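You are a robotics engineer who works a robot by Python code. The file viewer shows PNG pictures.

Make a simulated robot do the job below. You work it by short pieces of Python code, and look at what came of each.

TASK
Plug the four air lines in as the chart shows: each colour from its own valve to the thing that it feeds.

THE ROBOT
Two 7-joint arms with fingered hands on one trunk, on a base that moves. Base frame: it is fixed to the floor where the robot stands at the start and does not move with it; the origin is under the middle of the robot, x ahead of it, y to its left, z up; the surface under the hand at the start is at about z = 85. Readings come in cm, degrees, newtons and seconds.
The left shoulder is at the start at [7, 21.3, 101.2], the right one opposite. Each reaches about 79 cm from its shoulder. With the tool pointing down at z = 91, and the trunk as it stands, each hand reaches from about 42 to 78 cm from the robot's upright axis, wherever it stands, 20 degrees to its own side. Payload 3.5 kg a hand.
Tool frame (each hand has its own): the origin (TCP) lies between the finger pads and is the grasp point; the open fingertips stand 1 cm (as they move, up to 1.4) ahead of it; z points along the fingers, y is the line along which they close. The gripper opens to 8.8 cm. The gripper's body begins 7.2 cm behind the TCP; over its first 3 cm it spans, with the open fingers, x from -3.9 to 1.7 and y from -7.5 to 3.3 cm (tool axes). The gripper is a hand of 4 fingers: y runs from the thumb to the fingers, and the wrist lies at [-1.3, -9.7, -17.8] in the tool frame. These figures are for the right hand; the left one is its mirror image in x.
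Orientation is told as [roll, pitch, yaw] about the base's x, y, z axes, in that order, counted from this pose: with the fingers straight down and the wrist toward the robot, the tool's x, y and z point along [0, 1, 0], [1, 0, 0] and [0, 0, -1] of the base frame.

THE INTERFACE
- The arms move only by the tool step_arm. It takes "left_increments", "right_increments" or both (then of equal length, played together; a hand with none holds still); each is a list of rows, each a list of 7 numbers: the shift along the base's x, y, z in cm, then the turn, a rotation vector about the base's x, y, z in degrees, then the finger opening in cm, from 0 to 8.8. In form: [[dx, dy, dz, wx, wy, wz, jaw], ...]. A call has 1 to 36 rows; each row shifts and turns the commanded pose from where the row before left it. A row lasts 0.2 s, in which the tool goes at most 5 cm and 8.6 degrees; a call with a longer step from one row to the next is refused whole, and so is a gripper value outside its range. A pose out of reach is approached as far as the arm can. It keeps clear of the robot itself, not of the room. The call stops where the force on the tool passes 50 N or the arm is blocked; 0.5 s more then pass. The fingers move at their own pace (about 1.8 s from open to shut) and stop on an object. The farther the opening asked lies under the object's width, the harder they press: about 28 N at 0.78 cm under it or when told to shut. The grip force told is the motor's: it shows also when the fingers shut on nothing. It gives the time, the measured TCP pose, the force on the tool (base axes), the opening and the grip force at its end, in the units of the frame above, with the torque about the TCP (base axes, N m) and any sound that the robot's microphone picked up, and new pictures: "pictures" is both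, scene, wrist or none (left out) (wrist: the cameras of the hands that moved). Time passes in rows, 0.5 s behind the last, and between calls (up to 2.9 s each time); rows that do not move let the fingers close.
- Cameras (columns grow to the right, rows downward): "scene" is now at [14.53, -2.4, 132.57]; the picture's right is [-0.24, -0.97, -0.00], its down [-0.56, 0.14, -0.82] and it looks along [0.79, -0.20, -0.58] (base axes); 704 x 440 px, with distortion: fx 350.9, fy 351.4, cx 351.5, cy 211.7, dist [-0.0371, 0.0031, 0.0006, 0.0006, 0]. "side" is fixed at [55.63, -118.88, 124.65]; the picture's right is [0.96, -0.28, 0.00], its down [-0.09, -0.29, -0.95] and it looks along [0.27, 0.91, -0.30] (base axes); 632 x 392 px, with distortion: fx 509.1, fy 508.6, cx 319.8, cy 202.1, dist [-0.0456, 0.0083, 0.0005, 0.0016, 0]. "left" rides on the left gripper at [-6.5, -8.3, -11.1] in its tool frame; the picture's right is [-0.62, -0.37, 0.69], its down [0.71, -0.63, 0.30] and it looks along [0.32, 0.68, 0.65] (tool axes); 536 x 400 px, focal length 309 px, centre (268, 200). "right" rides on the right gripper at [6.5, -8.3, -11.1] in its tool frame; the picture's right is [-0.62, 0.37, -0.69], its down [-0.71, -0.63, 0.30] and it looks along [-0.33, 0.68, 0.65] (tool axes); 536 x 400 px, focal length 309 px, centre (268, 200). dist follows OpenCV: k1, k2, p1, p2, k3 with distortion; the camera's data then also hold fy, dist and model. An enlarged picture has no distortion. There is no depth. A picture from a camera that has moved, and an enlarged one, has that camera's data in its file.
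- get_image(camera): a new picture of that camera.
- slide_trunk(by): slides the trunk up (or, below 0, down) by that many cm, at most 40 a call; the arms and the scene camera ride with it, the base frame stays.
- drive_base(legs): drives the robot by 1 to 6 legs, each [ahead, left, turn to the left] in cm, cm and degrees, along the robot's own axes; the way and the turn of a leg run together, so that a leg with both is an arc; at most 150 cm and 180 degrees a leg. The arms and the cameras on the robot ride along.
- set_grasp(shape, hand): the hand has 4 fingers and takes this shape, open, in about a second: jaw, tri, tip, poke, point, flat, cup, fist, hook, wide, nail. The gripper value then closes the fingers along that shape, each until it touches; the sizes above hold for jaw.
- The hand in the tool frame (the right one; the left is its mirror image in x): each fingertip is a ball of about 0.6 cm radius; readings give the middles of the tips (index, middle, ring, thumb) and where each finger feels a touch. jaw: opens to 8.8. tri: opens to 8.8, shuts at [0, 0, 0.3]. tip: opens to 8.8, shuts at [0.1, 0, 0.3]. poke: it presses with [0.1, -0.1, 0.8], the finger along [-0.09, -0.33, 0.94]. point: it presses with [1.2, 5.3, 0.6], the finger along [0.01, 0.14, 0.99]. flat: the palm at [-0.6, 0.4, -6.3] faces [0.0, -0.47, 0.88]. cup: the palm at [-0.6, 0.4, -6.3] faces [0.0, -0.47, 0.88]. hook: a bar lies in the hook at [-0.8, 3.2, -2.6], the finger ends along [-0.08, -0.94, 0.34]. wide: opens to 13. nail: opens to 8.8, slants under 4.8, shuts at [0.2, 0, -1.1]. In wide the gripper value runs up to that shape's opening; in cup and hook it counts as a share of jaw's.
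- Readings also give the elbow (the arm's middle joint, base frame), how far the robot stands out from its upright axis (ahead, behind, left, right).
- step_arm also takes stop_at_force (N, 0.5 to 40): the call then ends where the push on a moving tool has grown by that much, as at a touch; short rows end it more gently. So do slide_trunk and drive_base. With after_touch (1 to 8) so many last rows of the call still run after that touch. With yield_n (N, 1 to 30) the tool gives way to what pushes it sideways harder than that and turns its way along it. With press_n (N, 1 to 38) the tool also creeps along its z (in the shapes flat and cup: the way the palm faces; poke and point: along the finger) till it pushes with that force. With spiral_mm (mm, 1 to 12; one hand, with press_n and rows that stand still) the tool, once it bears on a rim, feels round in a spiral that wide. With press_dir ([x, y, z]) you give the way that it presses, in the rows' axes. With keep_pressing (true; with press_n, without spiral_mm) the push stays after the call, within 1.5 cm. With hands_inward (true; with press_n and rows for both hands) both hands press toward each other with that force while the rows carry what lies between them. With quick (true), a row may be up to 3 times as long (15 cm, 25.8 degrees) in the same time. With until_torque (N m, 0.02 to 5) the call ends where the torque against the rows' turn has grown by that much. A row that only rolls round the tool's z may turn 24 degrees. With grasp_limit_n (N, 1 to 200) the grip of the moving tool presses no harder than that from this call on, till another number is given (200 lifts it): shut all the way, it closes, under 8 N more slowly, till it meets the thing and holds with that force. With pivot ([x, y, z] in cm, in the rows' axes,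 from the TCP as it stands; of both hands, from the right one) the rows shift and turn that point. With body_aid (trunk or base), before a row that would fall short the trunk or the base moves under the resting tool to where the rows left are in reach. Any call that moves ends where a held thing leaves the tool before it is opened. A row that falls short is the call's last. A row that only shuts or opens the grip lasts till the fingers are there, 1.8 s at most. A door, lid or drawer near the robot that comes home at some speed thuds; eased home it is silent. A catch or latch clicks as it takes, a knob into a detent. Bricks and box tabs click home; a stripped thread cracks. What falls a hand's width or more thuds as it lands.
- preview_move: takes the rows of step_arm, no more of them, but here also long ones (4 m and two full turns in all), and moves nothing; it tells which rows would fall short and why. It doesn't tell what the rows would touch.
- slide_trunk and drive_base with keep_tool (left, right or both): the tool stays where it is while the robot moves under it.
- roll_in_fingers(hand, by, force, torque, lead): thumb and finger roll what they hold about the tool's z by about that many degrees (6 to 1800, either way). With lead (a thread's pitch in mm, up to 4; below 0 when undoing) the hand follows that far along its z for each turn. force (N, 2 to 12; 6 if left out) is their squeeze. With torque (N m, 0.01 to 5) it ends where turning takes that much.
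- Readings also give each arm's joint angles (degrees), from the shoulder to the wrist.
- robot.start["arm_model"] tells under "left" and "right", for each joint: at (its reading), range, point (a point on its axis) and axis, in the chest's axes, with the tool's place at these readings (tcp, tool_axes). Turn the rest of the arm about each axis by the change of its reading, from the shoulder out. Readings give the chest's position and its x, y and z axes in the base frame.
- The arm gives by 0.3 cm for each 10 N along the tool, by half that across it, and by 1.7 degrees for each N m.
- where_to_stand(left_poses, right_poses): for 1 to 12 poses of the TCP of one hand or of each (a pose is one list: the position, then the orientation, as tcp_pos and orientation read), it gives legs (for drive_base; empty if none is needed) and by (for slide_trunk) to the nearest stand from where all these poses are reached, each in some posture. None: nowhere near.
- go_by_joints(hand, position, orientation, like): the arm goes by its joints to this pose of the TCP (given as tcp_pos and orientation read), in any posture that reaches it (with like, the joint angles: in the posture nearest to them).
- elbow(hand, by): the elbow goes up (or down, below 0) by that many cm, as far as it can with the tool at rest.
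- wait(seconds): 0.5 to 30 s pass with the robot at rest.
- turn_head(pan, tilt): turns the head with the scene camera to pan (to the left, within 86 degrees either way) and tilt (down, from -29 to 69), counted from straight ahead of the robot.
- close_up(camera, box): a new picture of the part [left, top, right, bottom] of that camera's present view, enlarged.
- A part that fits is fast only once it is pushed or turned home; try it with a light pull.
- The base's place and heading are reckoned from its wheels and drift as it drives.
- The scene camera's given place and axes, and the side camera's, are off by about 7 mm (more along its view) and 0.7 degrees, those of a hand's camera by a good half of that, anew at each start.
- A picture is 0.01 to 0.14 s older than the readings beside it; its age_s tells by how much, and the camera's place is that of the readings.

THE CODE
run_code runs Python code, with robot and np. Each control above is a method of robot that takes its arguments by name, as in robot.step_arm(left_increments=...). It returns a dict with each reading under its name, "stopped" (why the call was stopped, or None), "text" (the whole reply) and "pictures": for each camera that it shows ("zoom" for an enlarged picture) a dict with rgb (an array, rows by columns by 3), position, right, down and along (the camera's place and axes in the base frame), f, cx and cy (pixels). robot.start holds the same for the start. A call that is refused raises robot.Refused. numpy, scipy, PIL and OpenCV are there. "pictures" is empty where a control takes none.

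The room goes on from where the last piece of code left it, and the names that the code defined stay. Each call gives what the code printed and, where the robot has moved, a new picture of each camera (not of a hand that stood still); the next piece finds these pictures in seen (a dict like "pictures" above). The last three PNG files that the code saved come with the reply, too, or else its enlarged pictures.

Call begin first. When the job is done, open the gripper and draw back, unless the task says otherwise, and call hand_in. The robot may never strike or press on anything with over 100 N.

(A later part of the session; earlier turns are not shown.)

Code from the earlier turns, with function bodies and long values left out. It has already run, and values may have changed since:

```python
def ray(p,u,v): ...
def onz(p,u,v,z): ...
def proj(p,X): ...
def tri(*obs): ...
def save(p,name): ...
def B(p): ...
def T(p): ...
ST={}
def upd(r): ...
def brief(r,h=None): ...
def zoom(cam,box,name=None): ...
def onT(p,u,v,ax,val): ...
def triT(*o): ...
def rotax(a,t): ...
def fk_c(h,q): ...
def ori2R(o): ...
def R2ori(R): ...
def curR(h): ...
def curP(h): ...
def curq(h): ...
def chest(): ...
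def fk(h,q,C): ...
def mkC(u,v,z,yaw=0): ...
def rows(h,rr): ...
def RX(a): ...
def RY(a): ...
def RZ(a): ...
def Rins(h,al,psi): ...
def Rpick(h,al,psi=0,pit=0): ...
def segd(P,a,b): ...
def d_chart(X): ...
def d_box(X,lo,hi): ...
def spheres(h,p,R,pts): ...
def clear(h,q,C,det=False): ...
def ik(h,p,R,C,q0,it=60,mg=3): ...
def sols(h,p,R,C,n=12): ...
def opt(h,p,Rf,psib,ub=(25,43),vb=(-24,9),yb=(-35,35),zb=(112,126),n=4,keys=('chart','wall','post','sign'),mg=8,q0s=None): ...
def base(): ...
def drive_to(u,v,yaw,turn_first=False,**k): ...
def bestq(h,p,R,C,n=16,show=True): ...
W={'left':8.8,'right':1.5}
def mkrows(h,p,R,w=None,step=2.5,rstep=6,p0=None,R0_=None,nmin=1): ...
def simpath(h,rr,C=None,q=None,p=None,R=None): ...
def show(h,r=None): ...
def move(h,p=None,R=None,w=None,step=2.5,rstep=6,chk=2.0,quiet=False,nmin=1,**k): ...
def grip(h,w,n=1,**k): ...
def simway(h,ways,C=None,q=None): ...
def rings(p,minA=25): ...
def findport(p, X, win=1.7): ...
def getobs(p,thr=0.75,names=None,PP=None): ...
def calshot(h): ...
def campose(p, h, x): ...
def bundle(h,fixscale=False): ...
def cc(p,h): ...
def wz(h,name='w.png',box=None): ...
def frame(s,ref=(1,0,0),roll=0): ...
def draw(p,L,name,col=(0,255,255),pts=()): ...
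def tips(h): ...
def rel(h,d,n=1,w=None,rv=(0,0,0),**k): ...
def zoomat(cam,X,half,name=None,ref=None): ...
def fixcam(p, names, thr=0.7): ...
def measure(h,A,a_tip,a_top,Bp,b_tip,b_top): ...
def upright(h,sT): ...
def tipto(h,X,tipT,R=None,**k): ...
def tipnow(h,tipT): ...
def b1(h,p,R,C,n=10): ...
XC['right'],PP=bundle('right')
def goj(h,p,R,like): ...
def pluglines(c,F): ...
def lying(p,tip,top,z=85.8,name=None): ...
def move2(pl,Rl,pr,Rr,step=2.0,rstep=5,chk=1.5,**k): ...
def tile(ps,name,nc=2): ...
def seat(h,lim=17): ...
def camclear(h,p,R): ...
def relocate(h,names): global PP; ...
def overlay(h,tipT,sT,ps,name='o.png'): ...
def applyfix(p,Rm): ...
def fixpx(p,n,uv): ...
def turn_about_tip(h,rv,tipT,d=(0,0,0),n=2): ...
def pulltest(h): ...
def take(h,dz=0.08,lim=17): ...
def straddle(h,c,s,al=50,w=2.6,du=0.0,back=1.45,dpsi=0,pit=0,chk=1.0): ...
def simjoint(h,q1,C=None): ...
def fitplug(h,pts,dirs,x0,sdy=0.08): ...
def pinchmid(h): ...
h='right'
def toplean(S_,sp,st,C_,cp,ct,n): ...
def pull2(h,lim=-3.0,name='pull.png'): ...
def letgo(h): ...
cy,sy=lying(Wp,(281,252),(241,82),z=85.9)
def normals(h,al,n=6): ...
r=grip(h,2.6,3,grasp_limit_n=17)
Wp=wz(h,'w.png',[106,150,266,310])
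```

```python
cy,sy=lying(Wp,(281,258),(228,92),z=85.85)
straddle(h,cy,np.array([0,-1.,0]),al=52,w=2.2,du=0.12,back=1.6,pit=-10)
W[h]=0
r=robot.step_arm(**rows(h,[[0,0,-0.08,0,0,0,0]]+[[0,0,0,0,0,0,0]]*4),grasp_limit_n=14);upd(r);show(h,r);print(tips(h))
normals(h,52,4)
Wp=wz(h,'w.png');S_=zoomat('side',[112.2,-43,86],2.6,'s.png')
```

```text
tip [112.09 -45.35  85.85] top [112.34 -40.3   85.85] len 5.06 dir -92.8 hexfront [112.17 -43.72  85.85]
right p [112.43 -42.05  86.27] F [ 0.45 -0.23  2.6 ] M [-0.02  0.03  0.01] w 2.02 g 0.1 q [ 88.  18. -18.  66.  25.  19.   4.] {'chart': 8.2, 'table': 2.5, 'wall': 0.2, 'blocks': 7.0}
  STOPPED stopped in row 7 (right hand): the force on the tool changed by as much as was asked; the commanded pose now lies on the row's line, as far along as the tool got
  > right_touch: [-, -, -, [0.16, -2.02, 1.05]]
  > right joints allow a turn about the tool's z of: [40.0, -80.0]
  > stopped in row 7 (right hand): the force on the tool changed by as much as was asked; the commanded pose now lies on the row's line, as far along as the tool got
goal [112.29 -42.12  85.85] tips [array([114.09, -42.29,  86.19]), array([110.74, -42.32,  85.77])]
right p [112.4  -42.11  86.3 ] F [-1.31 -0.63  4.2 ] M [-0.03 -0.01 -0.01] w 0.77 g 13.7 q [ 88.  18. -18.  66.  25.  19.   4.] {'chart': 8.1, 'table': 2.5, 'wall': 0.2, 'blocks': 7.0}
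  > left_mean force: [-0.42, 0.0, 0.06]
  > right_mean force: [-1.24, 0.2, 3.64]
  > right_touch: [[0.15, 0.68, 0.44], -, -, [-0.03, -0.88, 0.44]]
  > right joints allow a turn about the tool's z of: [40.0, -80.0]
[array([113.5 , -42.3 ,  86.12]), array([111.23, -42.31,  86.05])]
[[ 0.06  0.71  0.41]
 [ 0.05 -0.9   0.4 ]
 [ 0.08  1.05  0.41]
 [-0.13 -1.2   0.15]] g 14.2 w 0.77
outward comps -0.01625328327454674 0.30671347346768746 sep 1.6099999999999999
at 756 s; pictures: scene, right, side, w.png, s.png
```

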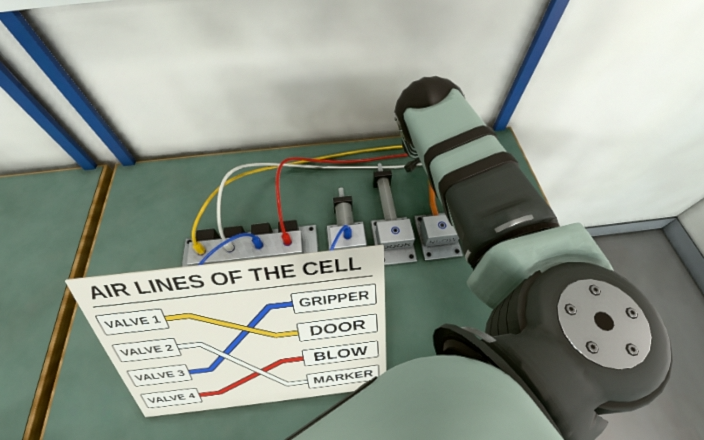

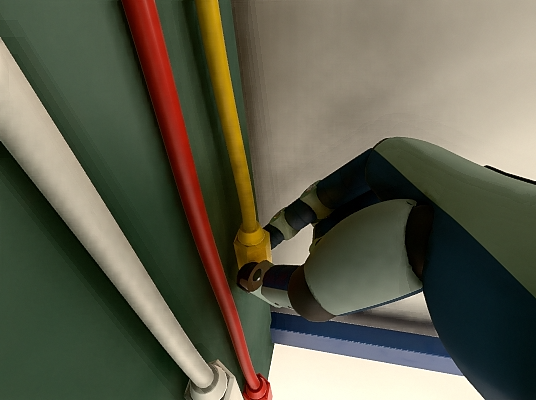

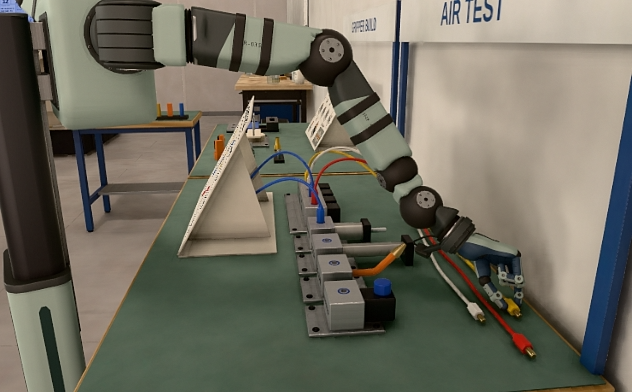

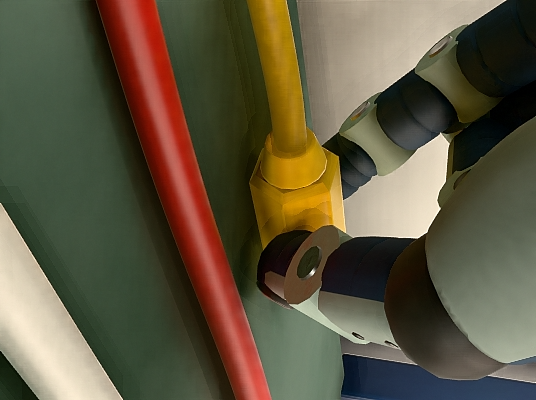

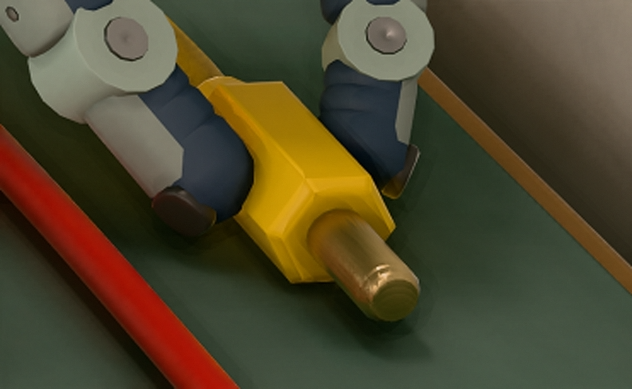

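```python
r=grip(h,2.2,3,grasp_limit_n=14)
rel(h,[0,0,0.6],n=2)
Rq=Rpick(h,50,0,6)
move(h,[112.2,-42.15,86.7],Rq,step=0.4,rstep=2.5,stop_at_force=3)
move(h,[112.2,-42.15,85.5],Rq,step=0.13,stop_at_force=3);print(tips(h))
S0=zoomat('side',[112.2,-43,86],2.6,'s0.png')
W[h]=0
r=robot.step_arm(**rows(h,[[0,0,-0.03,0,0,0,0]]+[[0,0,0,0,0,0,0]]*4),grasp_limit_n=12);upd(r);show(h,r);print(tips(h))
normals(h,50,4)
Wp=wz(h,'w.png');S_=zoomat('side',[112.2,-43,86],2.6,'s.png')
```

```text
right p [112.33 -42.06  86.61] F [-0.21 -0.54  0.5 ] M [-0.04  0.02 -0.03] w 2.44 g 0.1 q [ 89.  18. -18.  67.  25.  19.   4.] {'chart': 8.4, 'table': 2.8, 'wall': 0.3, 'blocks': 7.0}
  > right joints allow a turn about the tool's z of: [40.0, -80.0]
right p [112.31 -42.28  86.67] F [-0.16 -0.84  0.1 ] M [ 0.01 -0.01 -0.02] w 2.37 g 0.0 q [ 90.  18. -21.  59.  17.  -2.  -8.] {'chart': 8.8, 'table': 2.9, 'wall': -0.7, 'blocks': 8.5}
  > right joints allow a turn about the tool's z of: [40.0, -50.0]
right p [112.13 -42.12  86.05] F [ 0.22 -0.67  1.6 ] M [-0.03 -0.02 -0.03] w 2.38 g 0.0 q [ 88.  18. -20.  58.  18.  -2.  -7.] {'chart': 8.4, 'table': 2.3, 'wall': -0.6, 'blocks': 8.3}
  STOPPED stopped in row 9 (right hand): the force on the tool changed by as much as was asked; the commanded pose now lies on the row's line, as far along as the tool got
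  > right_touch: [[0.25, 1.89, 1.05], -, -, -]
  > right joints allow a turn about the tool's z of: [40.0, -50.0]
  > stopped in row 9 (right hand): the force on the tool changed by as much as was asked; the commanded pose now lies on the row's line, as far along as the tool got
[array([113.79, -42.36,  85.64]), array([110.31, -42.18,  86.05])]
right p [112.13 -42.12  86.02] F [-0.22  0.67  0.8 ] M [-0.02 -0.    0.  ] w 1.23 g 5.8 q [ 89.  18. -20.  58.  18.  -2.  -8.] {'chart': 8.4, 'table': 2.3, 'wall': -0.6, 'blocks': 8.3}
  > left_mean force: [-0.27, 0.09, 0.09]
  > right_mean force: [0.67, -0.09, 1.1]
  > right_touch: [[0.0, 0.83, 0.29], -, -, [0.09, -0.81, 0.25]]
  > right joints allow a turn about the tool's z of: [40.0, -50.0]
[array([113.21, -42.34,  85.61]), array([110.79, -42.22,  86.  ])]
[[ 0.01  0.8   0.31]
 [ 0.08 -0.78  0.28]
 [ 0.02  1.12  0.37]
 [ 0.02 -1.33  0.19]] g 5.3 w 1.24
outward comps -0.048868462551990274 0.10528800327052186 sep 1.58
at 766 s; pictures: scene, right, side, s0.png, w.png, s.png
```

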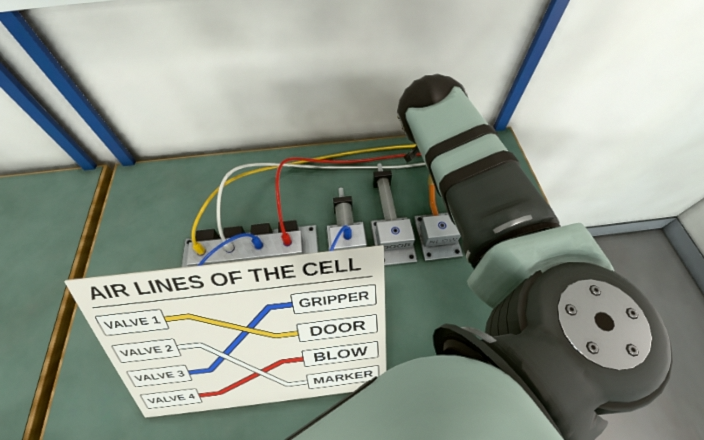

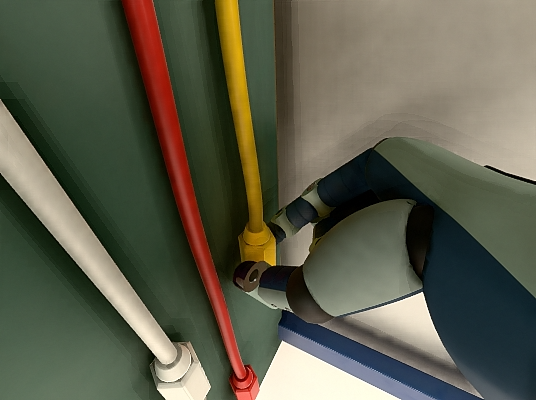

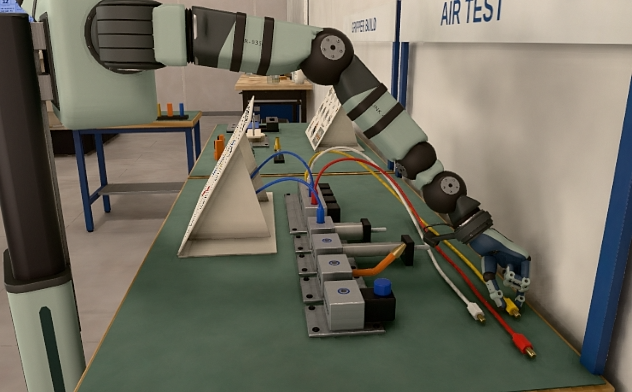

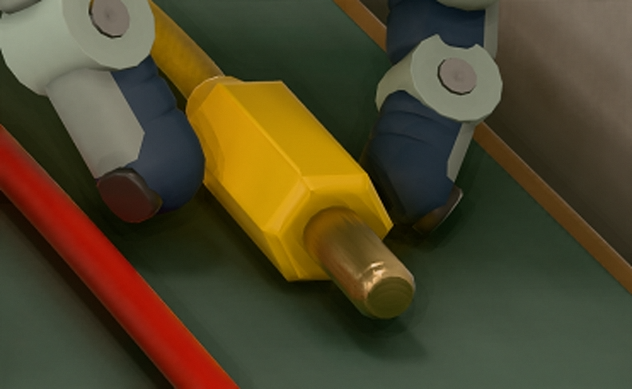

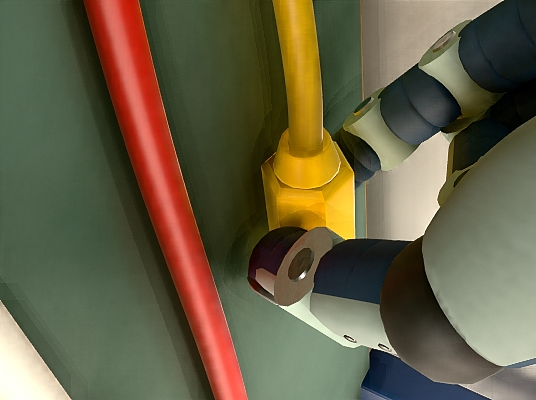

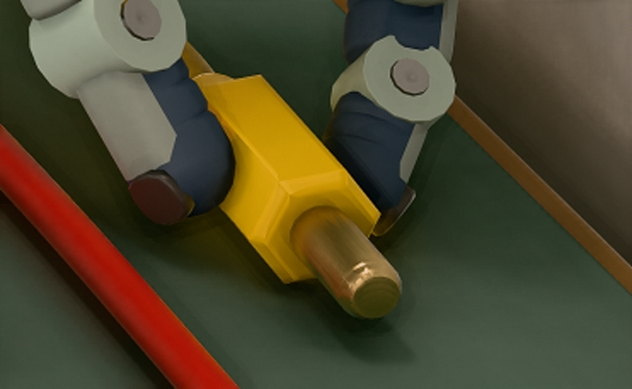

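```python
r=grip(h,0,2,grasp_limit_n=20);show(h,r);normals(h,50,3)
if ST[h+'_width']>0.6:
    pmid=np.array([0.03,-0.05,0.3]);ax=curR(h)[:,1]
    for a in (7,-7):
        turn_about_tip(h,ax*a,pmid,n=4);print(np.degrees(np.arccos(-curR(h)[2,2])))
    normals(h,50,4)
Wp=wz(h,'w.png');S_=zoomat('side',[112.2,-43,86],2.6,'s.png')
```

```text
right p [112.11 -42.14  86.03] F [ 0.64  0.42 -0.2 ] M [-0.01  0.01  0.  ] w 1.22 g 8.8 q [ 89.  18. -20.  58.  18.  -2.  -8.] {'chart': 8.4, 'table': 2.4, 'wall': -0.6, 'blocks': 8.3}
  > left_mean force: [-0.27, -0.21, -0.19]
  > right_mean force: [-0.06, -0.07, 0.89]
  > right_touch: [[0.02, 0.66, 0.29], -, -, [0.14, -0.89, 0.28]]
  > right joints allow a turn about the tool's z of: [40.0, -50.0]
[[-0.02  0.7   0.29]
 [ 0.11 -0.79  0.3 ]
 [ 0.01  1.1   0.31]
 [ 0.11 -1.3   0.14]] g 8.6 w 1.2
outward comps -0.03246189178735395 0.11787100405635144 sep 1.4866666666666668
right p [112.19 -42.32  86.19] F [ 0.15  0.33 -0.1 ] M [-0.02 -0.01 -0.03] w 1.16 g 9.1 q [ 92.  22. -20.  59.  12.  -1.  -8.] {'chart': 10.1, 'table': 2.7, 'wall': -0.7, 'blocks': 8.8}
  > right_touch: [[-0.02, 0.69, 0.31], -, -, [0.16, -0.81, 0.37]]
  > right joints allow a turn about the tool's z of: [40.0, -50.0]
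33.75924707661113
right p [112.21 -42.12  86.03] F [-0.26 -0.25  1.6 ] M [-0.03 -0.01 -0.06] w 1.0 g 9.1 q [ 88.  18. -21.  57.  18.  -2.  -8.] {'chart': 8.4, 'table': 2.4, 'wall': -0.7, 'blocks': 8.4}
  > right_touch: [[0.06, 0.77, 0.42], -, -, [0.06, -0.81, 0.29]]
  > right joints allow a turn about the tool's z of: [40.0, -50.0]
40.496349007038475
[[ 0.01  0.78  0.28]
 [ 0.06 -0.78  0.29]
 [-0.03  1.09  0.46]
 [ 0.11 -1.3   0.14]] g 9.3 w 1.04
outward comps -0.1089625573255218 0.08276728598351976 sep 1.56
at 771 s; pictures: scene, side, w.png, s.png
```

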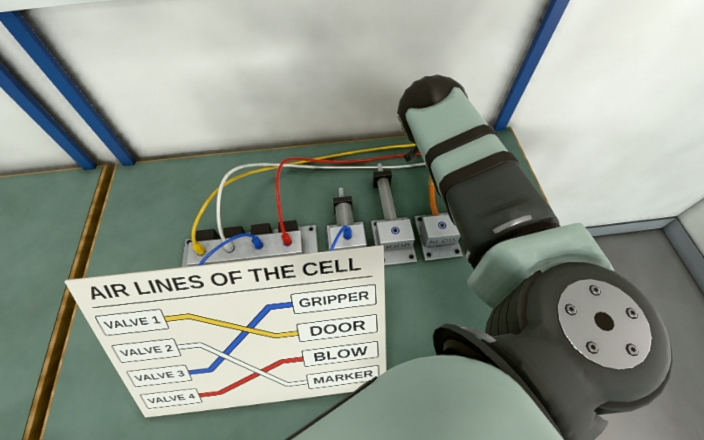

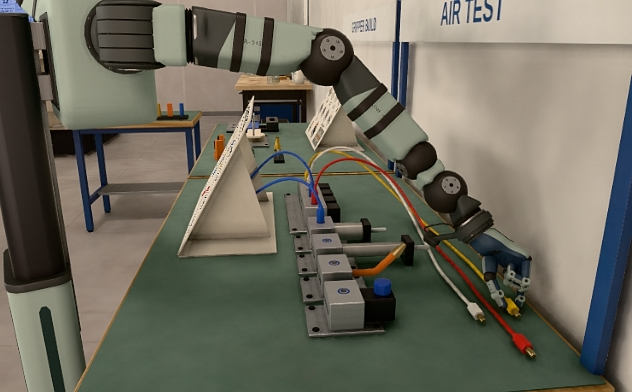

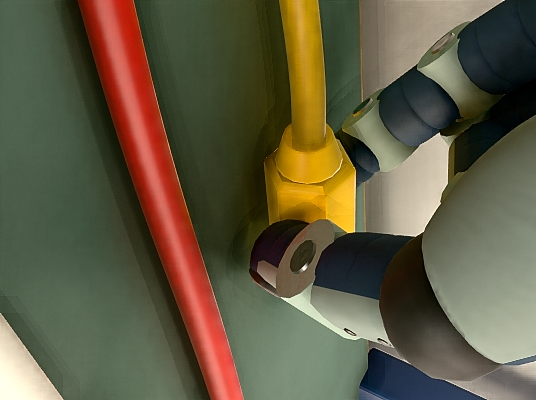

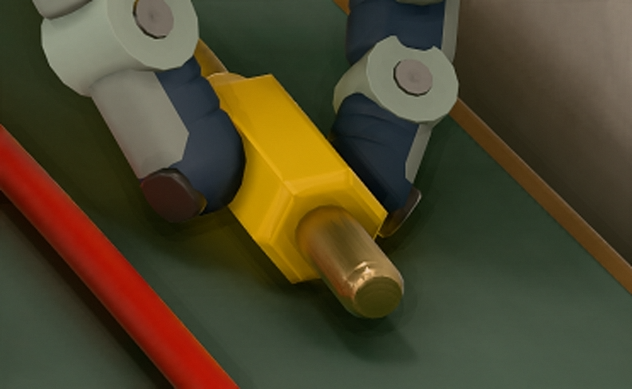

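```python
r=grip(h,0,4,grasp_limit_n=32);show(h,r);normals(h,50,5)
Wp=wz(h,'w.png');S_=zoomat('side',[112.2,-43,86],2.6,'s.png')
```

```text
right p [112.22 -42.11  86.02] F [-0.01 -0.51  0.7 ] M [-0.    0.01  0.02] w 1.01 g 12.8 q [ 88.  18. -21.  57.  18.  -2.  -8.] {'chart': 8.4, 'table': 2.4, 'wall': -0.7, 'blocks': 8.4}
  > left_mean force: [-0.13, -0.16, 0.2]
  > right_mean force: [0.01, -0.26, 1.1]
  > right_touch: [[0.02, 0.78, 0.23], -, -, [0.1, -0.86, 0.37]]
  > right joints allow a turn about the tool's z of: [40.0, -50.0]
[[-0.02  0.81  0.31]
 [ 0.12 -0.78  0.3 ]
 [-0.03  1.13  0.3 ]
 [ 0.11 -1.3   0.14]] g 12.2 w 1.01
outward comps 0.018931100853633975 0.1264238365571557 sep 1.5860000000000003
at 774 s; pictures: scene, side, w.png, s.png
```

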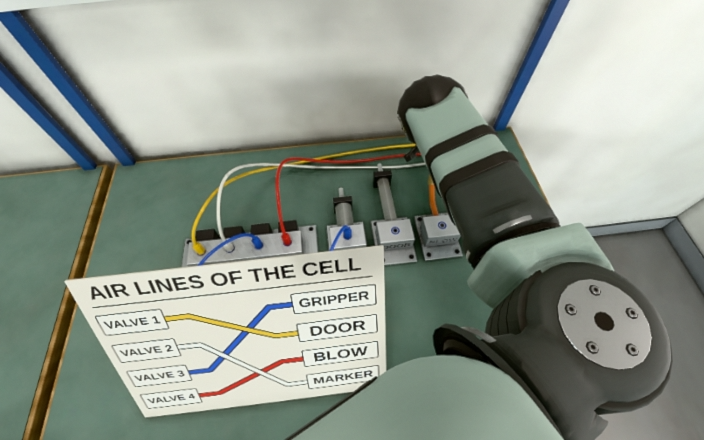

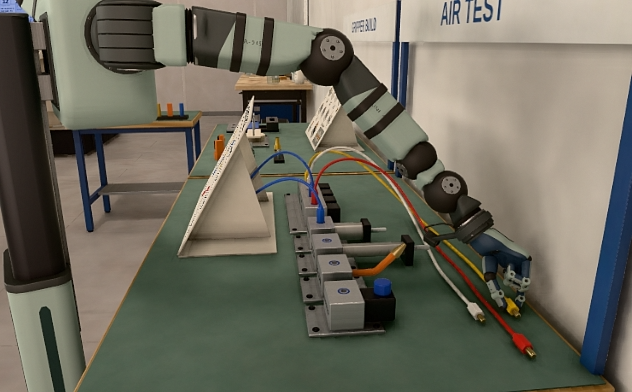

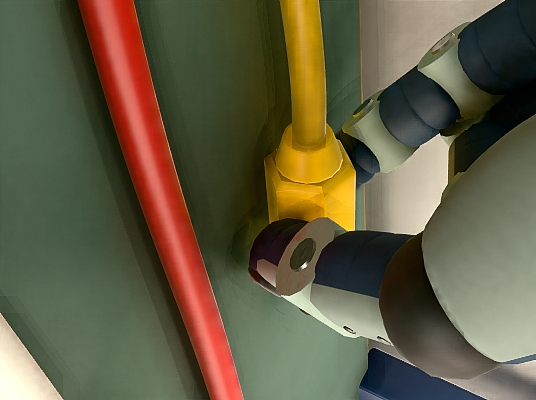

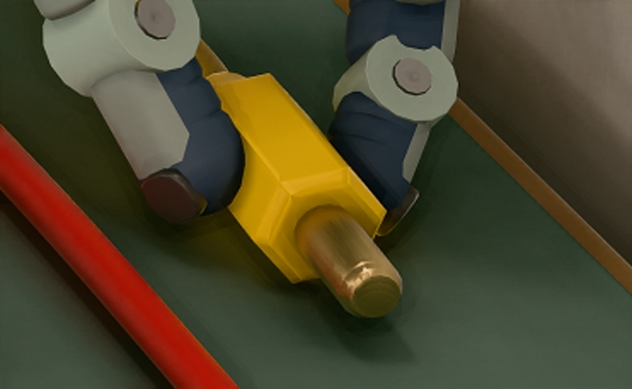

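```python
for a in (8,-8):
    turn_about_tip(h,ax*a,pmid,n=4)
rel(h,[0,0,1.0],n=6)
normals(h,50,6)
Wp=wz(h,'w.png');S_=zoomat('side',[112.2,-43,86.6],2.6,'s.png')
```

```text
right p [112.24 -42.14  86.05] F [-0.82  0.06  2.4 ] M [-0.04 -0.01 -0.01] w 0.97 g 18.5 q [ 92.  23. -19.  59.  11.  -1.  -8.] {'chart': 10.3, 'table': 2.6, 'wall': -0.7, 'blocks': 8.9}
  > right_touch: [[0.0, 0.93, 0.24], -, -, [0.01, -0.78, 0.24]]
  > right joints allow a turn about the tool's z of: [40.0, -50.0]
right p [112.23 -42.12  86.17] F [ 1.64 -1.85  3.5 ] M [ 0.01 -0.04 -0.02] w 0.99 g 19.9 q [ 88.  18. -20.  58.  18.  -2.  -8.] {'chart': 8.4, 'table': 2.3, 'wall': -0.5, 'blocks': 8.3}
  > right_touch: [[0.1, 0.87, 0.5], -, -, [0.13, -0.68, 0.2]]
  > right joints allow a turn about the tool's z of: [40.0, -50.0]
right p [112.1  -42.12  87.09] F [-0.39 -0.07  0.  ] M [0.01 0.01 0.02] w 1.02 g 12.2 q [ 91.  18. -21.  60.  18.  -1.  -8.] {'chart': 8.9, 'table': 3.3, 'wall': -0.6, 'blocks': 8.5}
  > right_touch: [[0.03, 0.87, 0.24], -, -, [0.17, -0.79, 0.13]]
  > right joints allow a turn about the tool's z of: [40.0, -60.0]
[[ 0.08  0.77  0.3 ]
 [ 0.2  -0.8   0.21]
 [ 0.04  1.14  0.39]
 [ 0.02 -1.15  0.15]] g 13.0 w 1.02
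outward comps -0.04343792354896727 0.16380706169633755 sep 1.5666666666666669
at 781 s; pictures: scene, right, side, w.png, s.png
```

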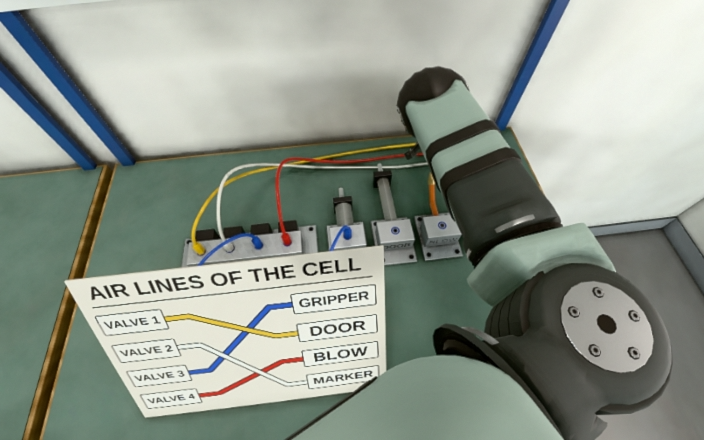

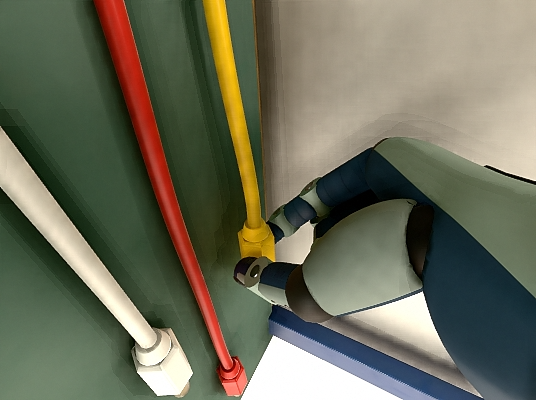

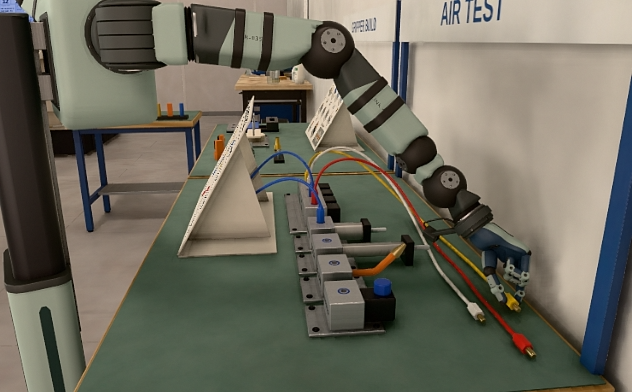

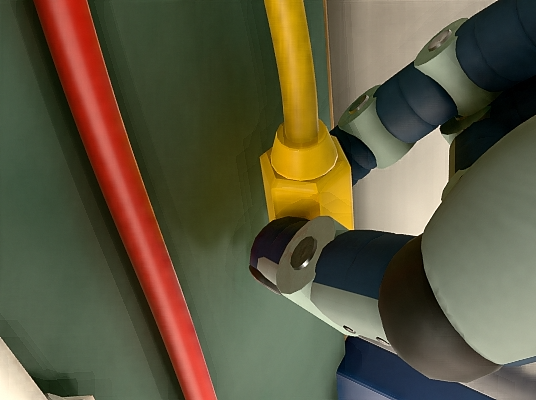

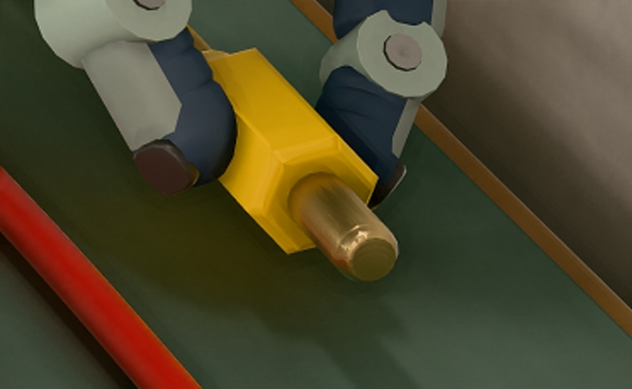

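```python
r=grip(h,0,1,grasp_limit_n=26)
Rq=curR(h)
ways=[([110.5,-41.5,92],Rq),([105,-38,98],RX(40)@Rq),([97,-31,100],RZ(20)@RX(75)@Rq),([89,-24,98],Rins(h,48,45)),(PP['D']+[0.3,-0.2,5],Rins(h,48,48)),(PP['D']+[0.3,-0.2,1.2],Rins(h,48,48))]
simway(h,ways)
for p_,R_ in ways[:2]:
    r=move(h,p_,R_,step=1.2,rstep=4,stop_at_force=6)
    if r['stopped']: break
Wp=wz(h,'w.png');S_=zoomat('side',curP(h),4,'s.png')
```

```text
[110.5 -41.5  92. ] e 0 [102.  15. -23.  74.  18.   2.  -9.] {'chart': (9.9, 2), 'table': (4.7, 20), 'wall': (-0.1, 18), 'blocks': (8.4, 15)}
[105. -38.  98.] e 0 [134.  36. -30.  94. -14.   0. -20.] {'table': (9.0, 20), 'wall': (1.8, 18), 'blocks': (10.0, 15), 'sign': (11.4, 10)}
[ 97. -31. 100.] e 0 [144.  56. -34.  94. -40. -27. -32.] {'wall': (7.5, 18), 'blocks': (11.9, 19)}
[ 89. -24.  98.] e 0 [130.  60. -21.  96. -44. -39. -39.] {'blocks': (7.7, 21)}
[ 86.22 -22.36  95.1 ] e 0 [122.  59. -17.  99. -43. -36. -45.] {'table': (10.1, 21), 'blocks': (4.8, 21)}
[ 86.22 -22.36  91.3 ] e 0 [109.  61.  -6.  93. -43. -36. -46.] {'table': (6.3, 21), 'blocks': (1.0, 21)}
right p [110.75 -41.53  91.99] F [ 0.62 -1.21 -0.6 ] M [-0.02 -0.02  0.  ] w 1.0 g 11.8 q [102.  16. -23.  74.  18.   2.  -9.] {'chart': 11.4, 'table': 8.1, 'wall': 1.0, 'blocks': 9.2}
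  > right_touch: [[0.05, 0.83, 0.26], -, -, [0.17, -0.71, 0.18]]
  > right joints allow a turn about the tool's z of: [60.0, -70.0]
right p [104.87 -37.99  97.95] F [0.51 0.6  0.3 ] M [0.01 0.03 0.  ] w 1.0 g 11.7 q [135.  36. -31.  96. -14.   1. -20.] {'wall': 7.0}
  > right_touch: [[0.05, 0.82, 0.35], -, -, [0.15, -0.64, 0.21]]
  > right joints allow a turn about the tool's z of: [140.0, -100.0]
at 788 s; pictures: scene, right, side, w.png, s.png
```

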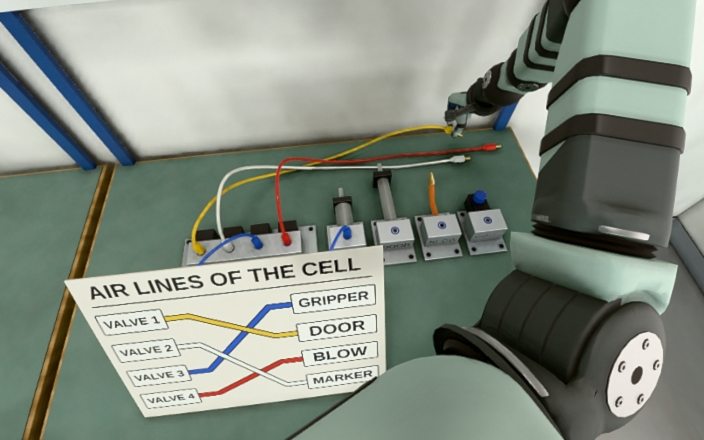

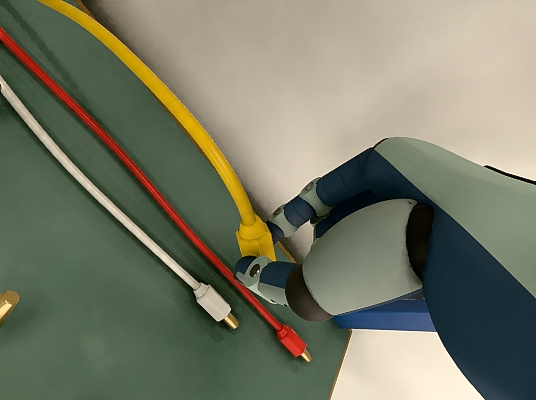

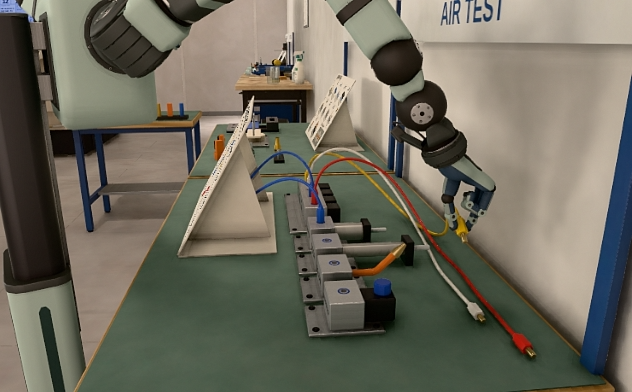

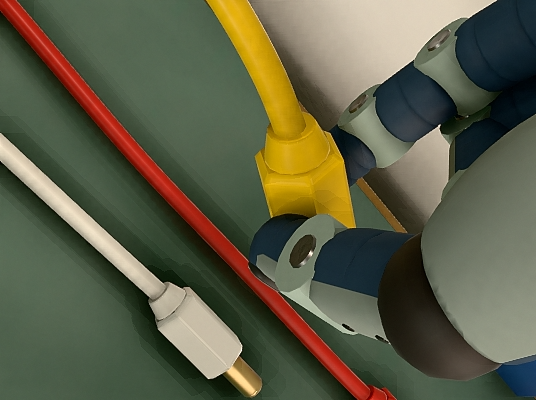

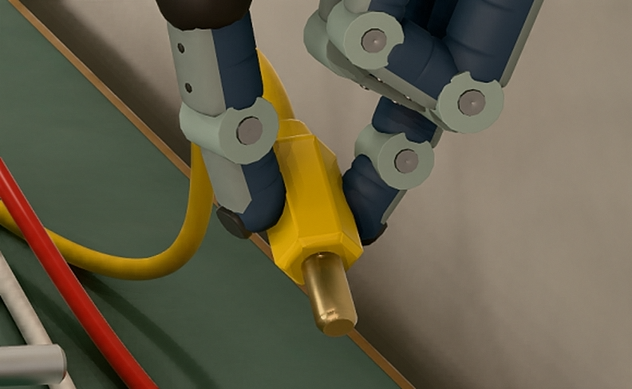

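```python
ways=[([95,-31,100],RZ(8)@RX(50)@Rq),([88,-25,99],RZ(30)@RX(72)@Rq)]
simway(h,ways)
for p_,R_ in ways:
    r=move(h,p_,R_,step=1.2,rstep=4,stop_at_force=6)
    if r['stopped']: break
Wp=wz(h,'w.png');S_=zoomat('side',curP(h),4,'s.png')
```

```text
[ 95. -31. 100.] e 0 [148.  35. -38. 119. -23.   7. -32.] {'wall': (8.5, 18)}
[ 88. -25.  99.] e 0 [146.  48. -38. 116. -38. -17. -48.] {'blocks': (9.7, 21)}
right p [ 94.85 -30.75  99.89] F [ 0.56 -0.31  0.1 ] M [-0.01 -0.01 -0.03] w 0.98 g 11.5 q [149.  34. -38. 120. -24.   7. -32.] {}
  > right_touch: [[0.25, 0.75, 0.37], -, -, [0.24, -0.63, 0.32]]
  > right joints allow a turn about the tool's z of: [250.0, -180.0]
right p [ 88.11 -25.11  99.17] F [-0.17  0.38 -0.7 ] M [-0.04  0.02 -0.04] w 0.98 g 12.0 q [147.  48. -40. 117. -39. -17. -48.] {'blocks': 10.1}
  > right_touch: [[0.23, 0.75, 0.45], -, -, [0.15, -0.75, 0.23]]
  > right joints allow a turn about the tool's z of: [270.0, -160.0]
at 799 s; pictures: scene, right, side, w.png, s.png
```

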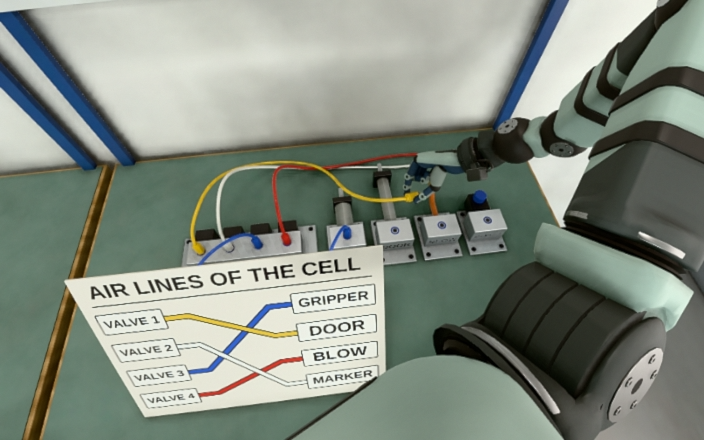

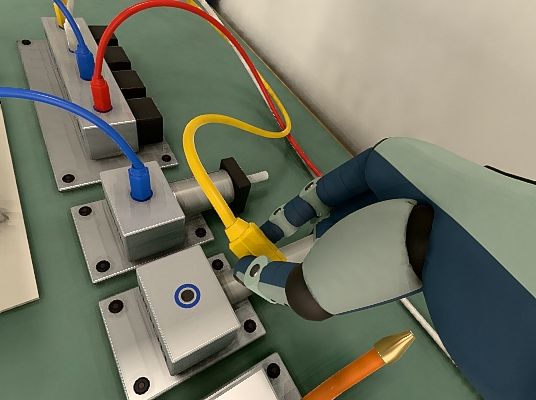

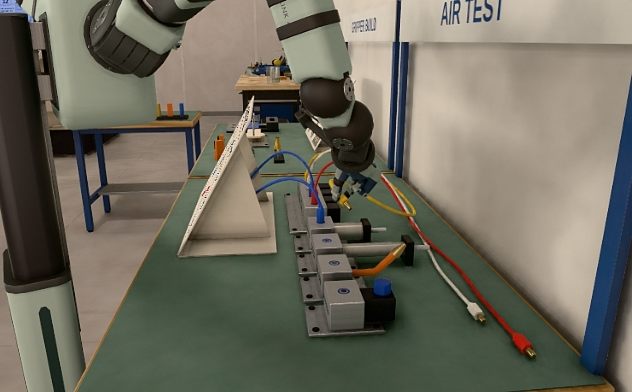

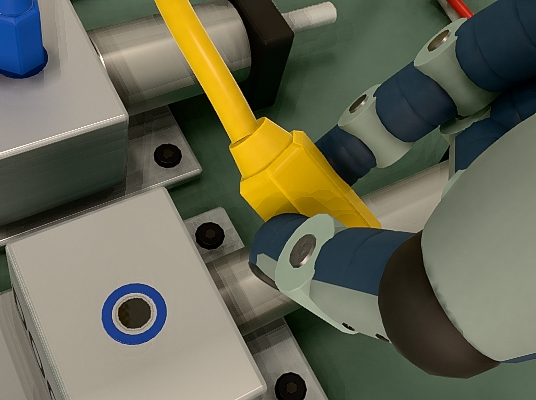

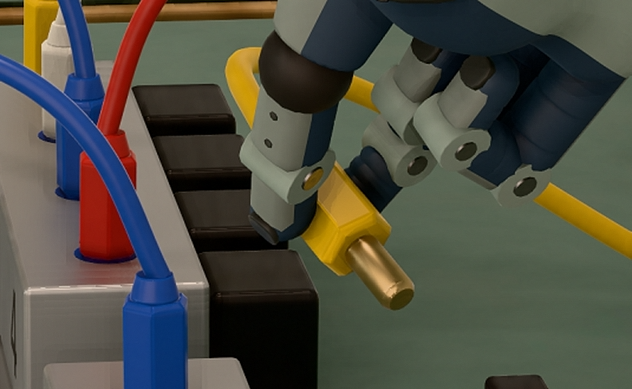

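```python
for ps in (60,75,90):
    print(ps);simway(h,[([87.5,-23.5,97],Rins(h,55,ps)),(PP['D']+[0.3,-0.1,1.2],Rins(h,55,ps))])
print(np.degrees(np.arccos(-curR(h)[2,2])),curR(h))
Cz=zoomat('scene',[92,-14,94],12,'c.png')
```

```text
60
[ 87.5 -23.5  97. ] e 0 [111.  63.   2.  83. -41. -59. -38.] {'table': (11.5, 21), 'blocks': (6.2, 21)}
[ 86.22 -22.26  91.3 ] e 0 [ 93.  61.  14.  78. -43. -55. -41.] {'table': (5.8, 21), 'blocks': (0.5, 21)}
75
[ 87.5 -23.5  97. ] e 0 [101.  58.  13.  73. -42. -73. -39.] {'table': (11.5, 21), 'wall': (11.7, 11), 'blocks': (6.2, 21)}
[ 86.22 -22.26  91.3 ] e 0 [ 87.  55.  22.  68. -42. -69. -43.] {'table': (5.8, 21), 'blocks': (0.5, 21)}
90
[ 87.5 -23.5  97. ] e 0 [ 95.  52.  21.  65. -40. -86. -44.] {'table': (11.5, 21), 'wall': (8.7, 11), 'blocks': (6.2, 21)}
[ 86.22 -22.26  91.3 ] e 0 [ 83.  49.  26.  60. -39. -82. -48.] {'chart': (11.7, 20), 'table': (5.8, 21), 'wall': (9.1, 11), 'blocks': (0.5, 21)}
31.927467145900835 [[-0.48  0.81 -0.33]
 [ 0.7   0.58  0.42]
 [ 0.53 -0.02 -0.85]]
at 802 s; pictures: c.png
```

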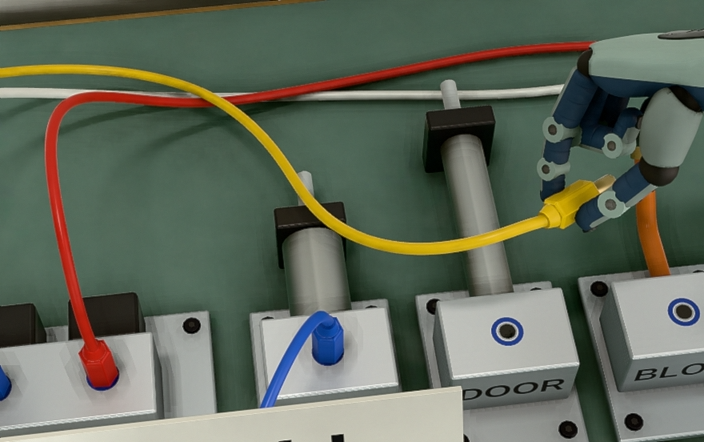

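```python
ways=[([92,-25,99],Rins(h,34,65)),([91,-24,98],Rins(h,48,82)),([90,-24,97.5],Rins(h,62,82))]
simway(h,ways)
for p_,R_ in ways:
    r=move(h,p_,R_,step=1.0,rstep=4,stop_at_force=6)
    if r['stopped']: break
Wp=wz(h,'w.png');S_=zoomat('side',curP(h),4,'s.png');Cz=zoomat('scene',[92,-17,94],12,'c.png')
```

```text
[ 92. -25.  99.] e 0 [127.  51. -16.  87. -41. -49. -50.] {'blocks': (9.7, 21)}
[ 91. -24.  98.] e 0 [100.  54.  17.  64. -40. -79. -43.] {'wall': (7.9, 11), 'blocks': (7.9, 21)}
[ 90.  -24.   97.5] e 0 [ 82.  56.  43.  54. -27. -95. -42.] {'table': (11.5, 21), 'wall': (6.7, 11), 'blocks': (6.3, 21)}
right p [ 91.97 -25.03  99.02] F [-0.4   0.54 -0.9 ] M [-0.02 -0.02 -0.03] w 1.06 g 11.8 q [128.  50. -18.  88. -41. -49. -50.] {'blocks': 10.1}
  > right_touch: [[0.14, 0.74, 0.27], -, -, [0.16, -0.83, 0.21]]
  > right joints allow a turn about the tool's z of: [220.0, -30.0]
right p [ 91.07 -23.92  97.92] F [ 0.4  -0.54 -0.3 ] M [-0.02  0.02  0.  ] w 1.06 g 11.8 q [102.  54.  15.  66. -41. -79. -43.] {'wall': 8.2, 'blocks': 8.0}
  > right_touch: [[0.18, 0.69, 0.25], -, -, [0.17, -0.84, 0.16]]
  > right joints allow a turn about the tool's z of: [200.0, 0.0]
right p [ 90.03 -24.09  97.51] F [-0.27  0.36 -0.6 ] M [-0.04  0.03 -0.04] w 0.99 g 11.6 q [ 81.  56.  43.  54. -36. -95. -34.] {'table': 11.6, 'wall': 6.9, 'blocks': 6.4}
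  > right_touch: [[0.03, 0.62, 0.43], -, -, [-0.05, -0.77, 0.19]]
  > right joints allow a turn about the tool's z of: [190.0, 0.0]
at 810 s; pictures: scene, right, side, w.png, s.png, c.png
```

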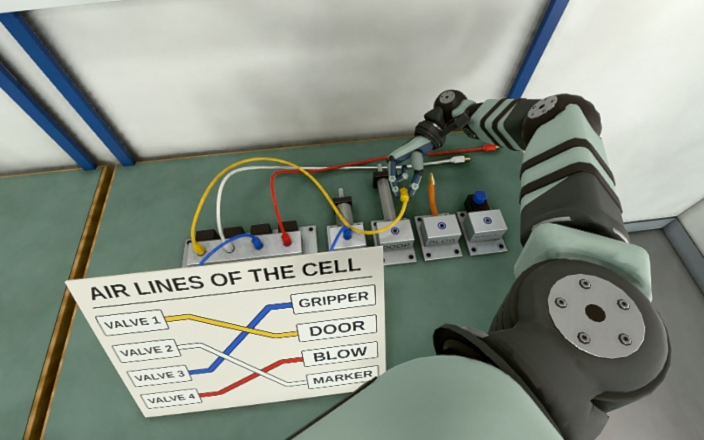

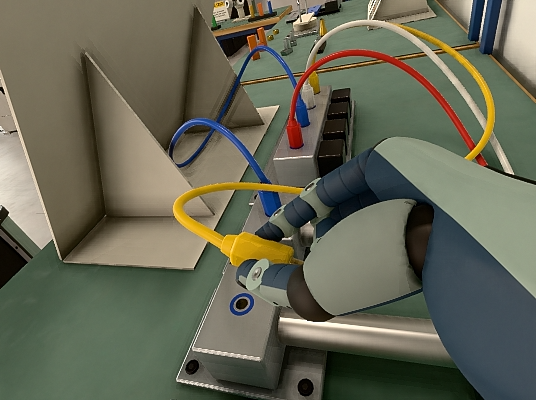

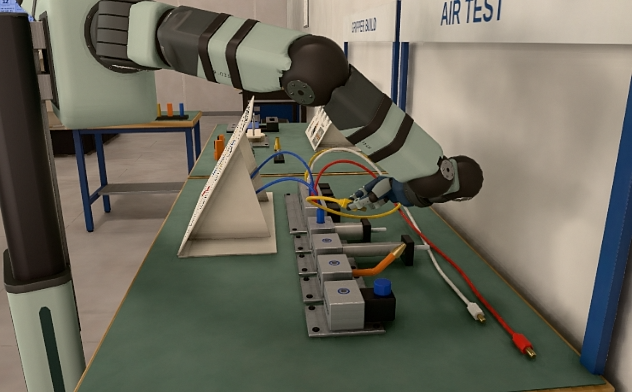

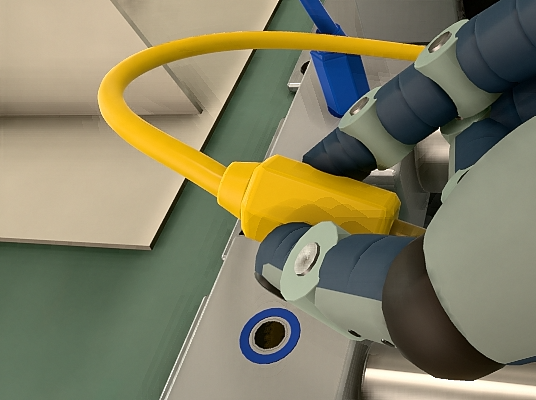

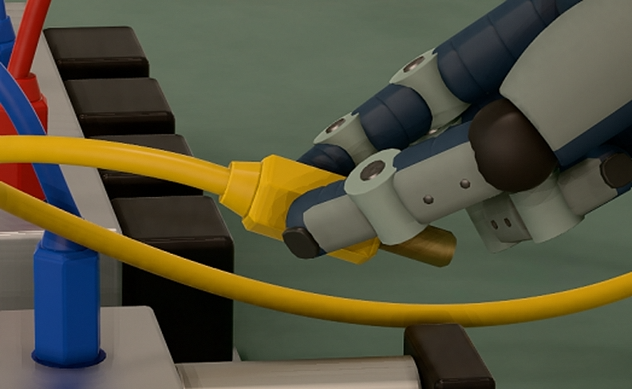

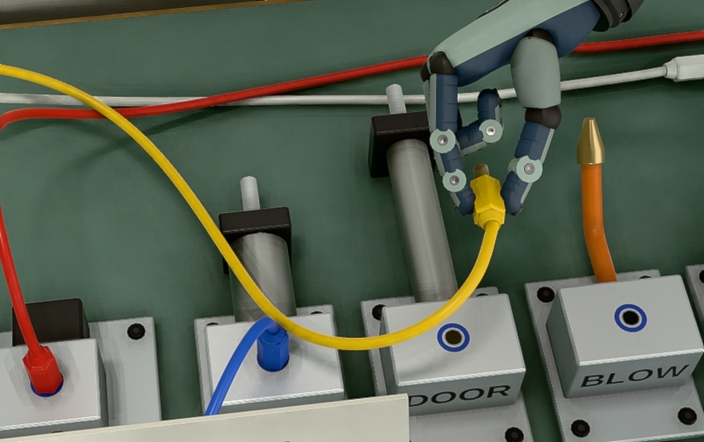

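```python
ways=[([93,-26,100],Rins(h,48,72)),([95,-29,101],Rins(h,42,62))]
simway(h,ways)
for p_,R_ in ways:
    r=move(h,p_,R_,step=1.0,rstep=4,stop_at_force=6)
    if r['stopped']: break
Wp=wz(h,'w.png');S_=zoomat('side',[95,-18,97],11,'s.png');Cz=zoomat('scene',[94,-17,96],12,'c.png')
print(curP('left'),curR('left'),curq('left'))
```

```text
[ 93. -26. 100.] e 0 [101.  59.  16.  61. -53. -77. -27.] {'wall': (7.0, 11), 'blocks': (7.6, 21), 'sign': (11.7, 11)}
[ 95. -29. 101.] e 0 [112.  60.  -1.  63. -58. -66. -25.] {'wall': (8.9, 11), 'blocks': (11.3, 21), 'sign': (10.9, 11)}
right p [ 92.98 -26.09 100.02] F [ 0.21  0.54 -0.2 ] M [ 0.01 -0.02 -0.04] w 0.95 g 12.1 q [102.  59.  15.  62. -52. -77. -28.] {'wall': 8.3, 'blocks': 10.5, 'sign': 11.7}
  > right_touch: [[0.2, 0.72, 0.4], -, -, [0.04, -0.76, 0.25]]
  > right joints allow a turn about the tool's z of: [200.0, -10.0]
right p [ 94.98 -28.96 101.12] F [ 0.26  0.25 -0.5 ] M [-0.02 -0.   -0.03] w 0.97 g 11.8 q [112.  59.  -3.  63. -61. -65. -24.] {'wall': 9.8, 'sign': 10.8}
  > right_touch: [[0.05, 0.85, 0.44], -, -, [0.14, -0.77, 0.22]]
  > right joints allow a turn about the tool's z of: [190.0, -10.0]
[ 49.34  43.04 124.26] [[-0.14  0.96  0.22]
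 [ 0.51  0.27 -0.82]
 [-0.85 -0.   -0.53]] [ 46.3 121.6 123.6  94.3  16.4 -77.9 -39.4]
at 815 s; pictures: scene, right, side, w.png, s.png, c.png
```

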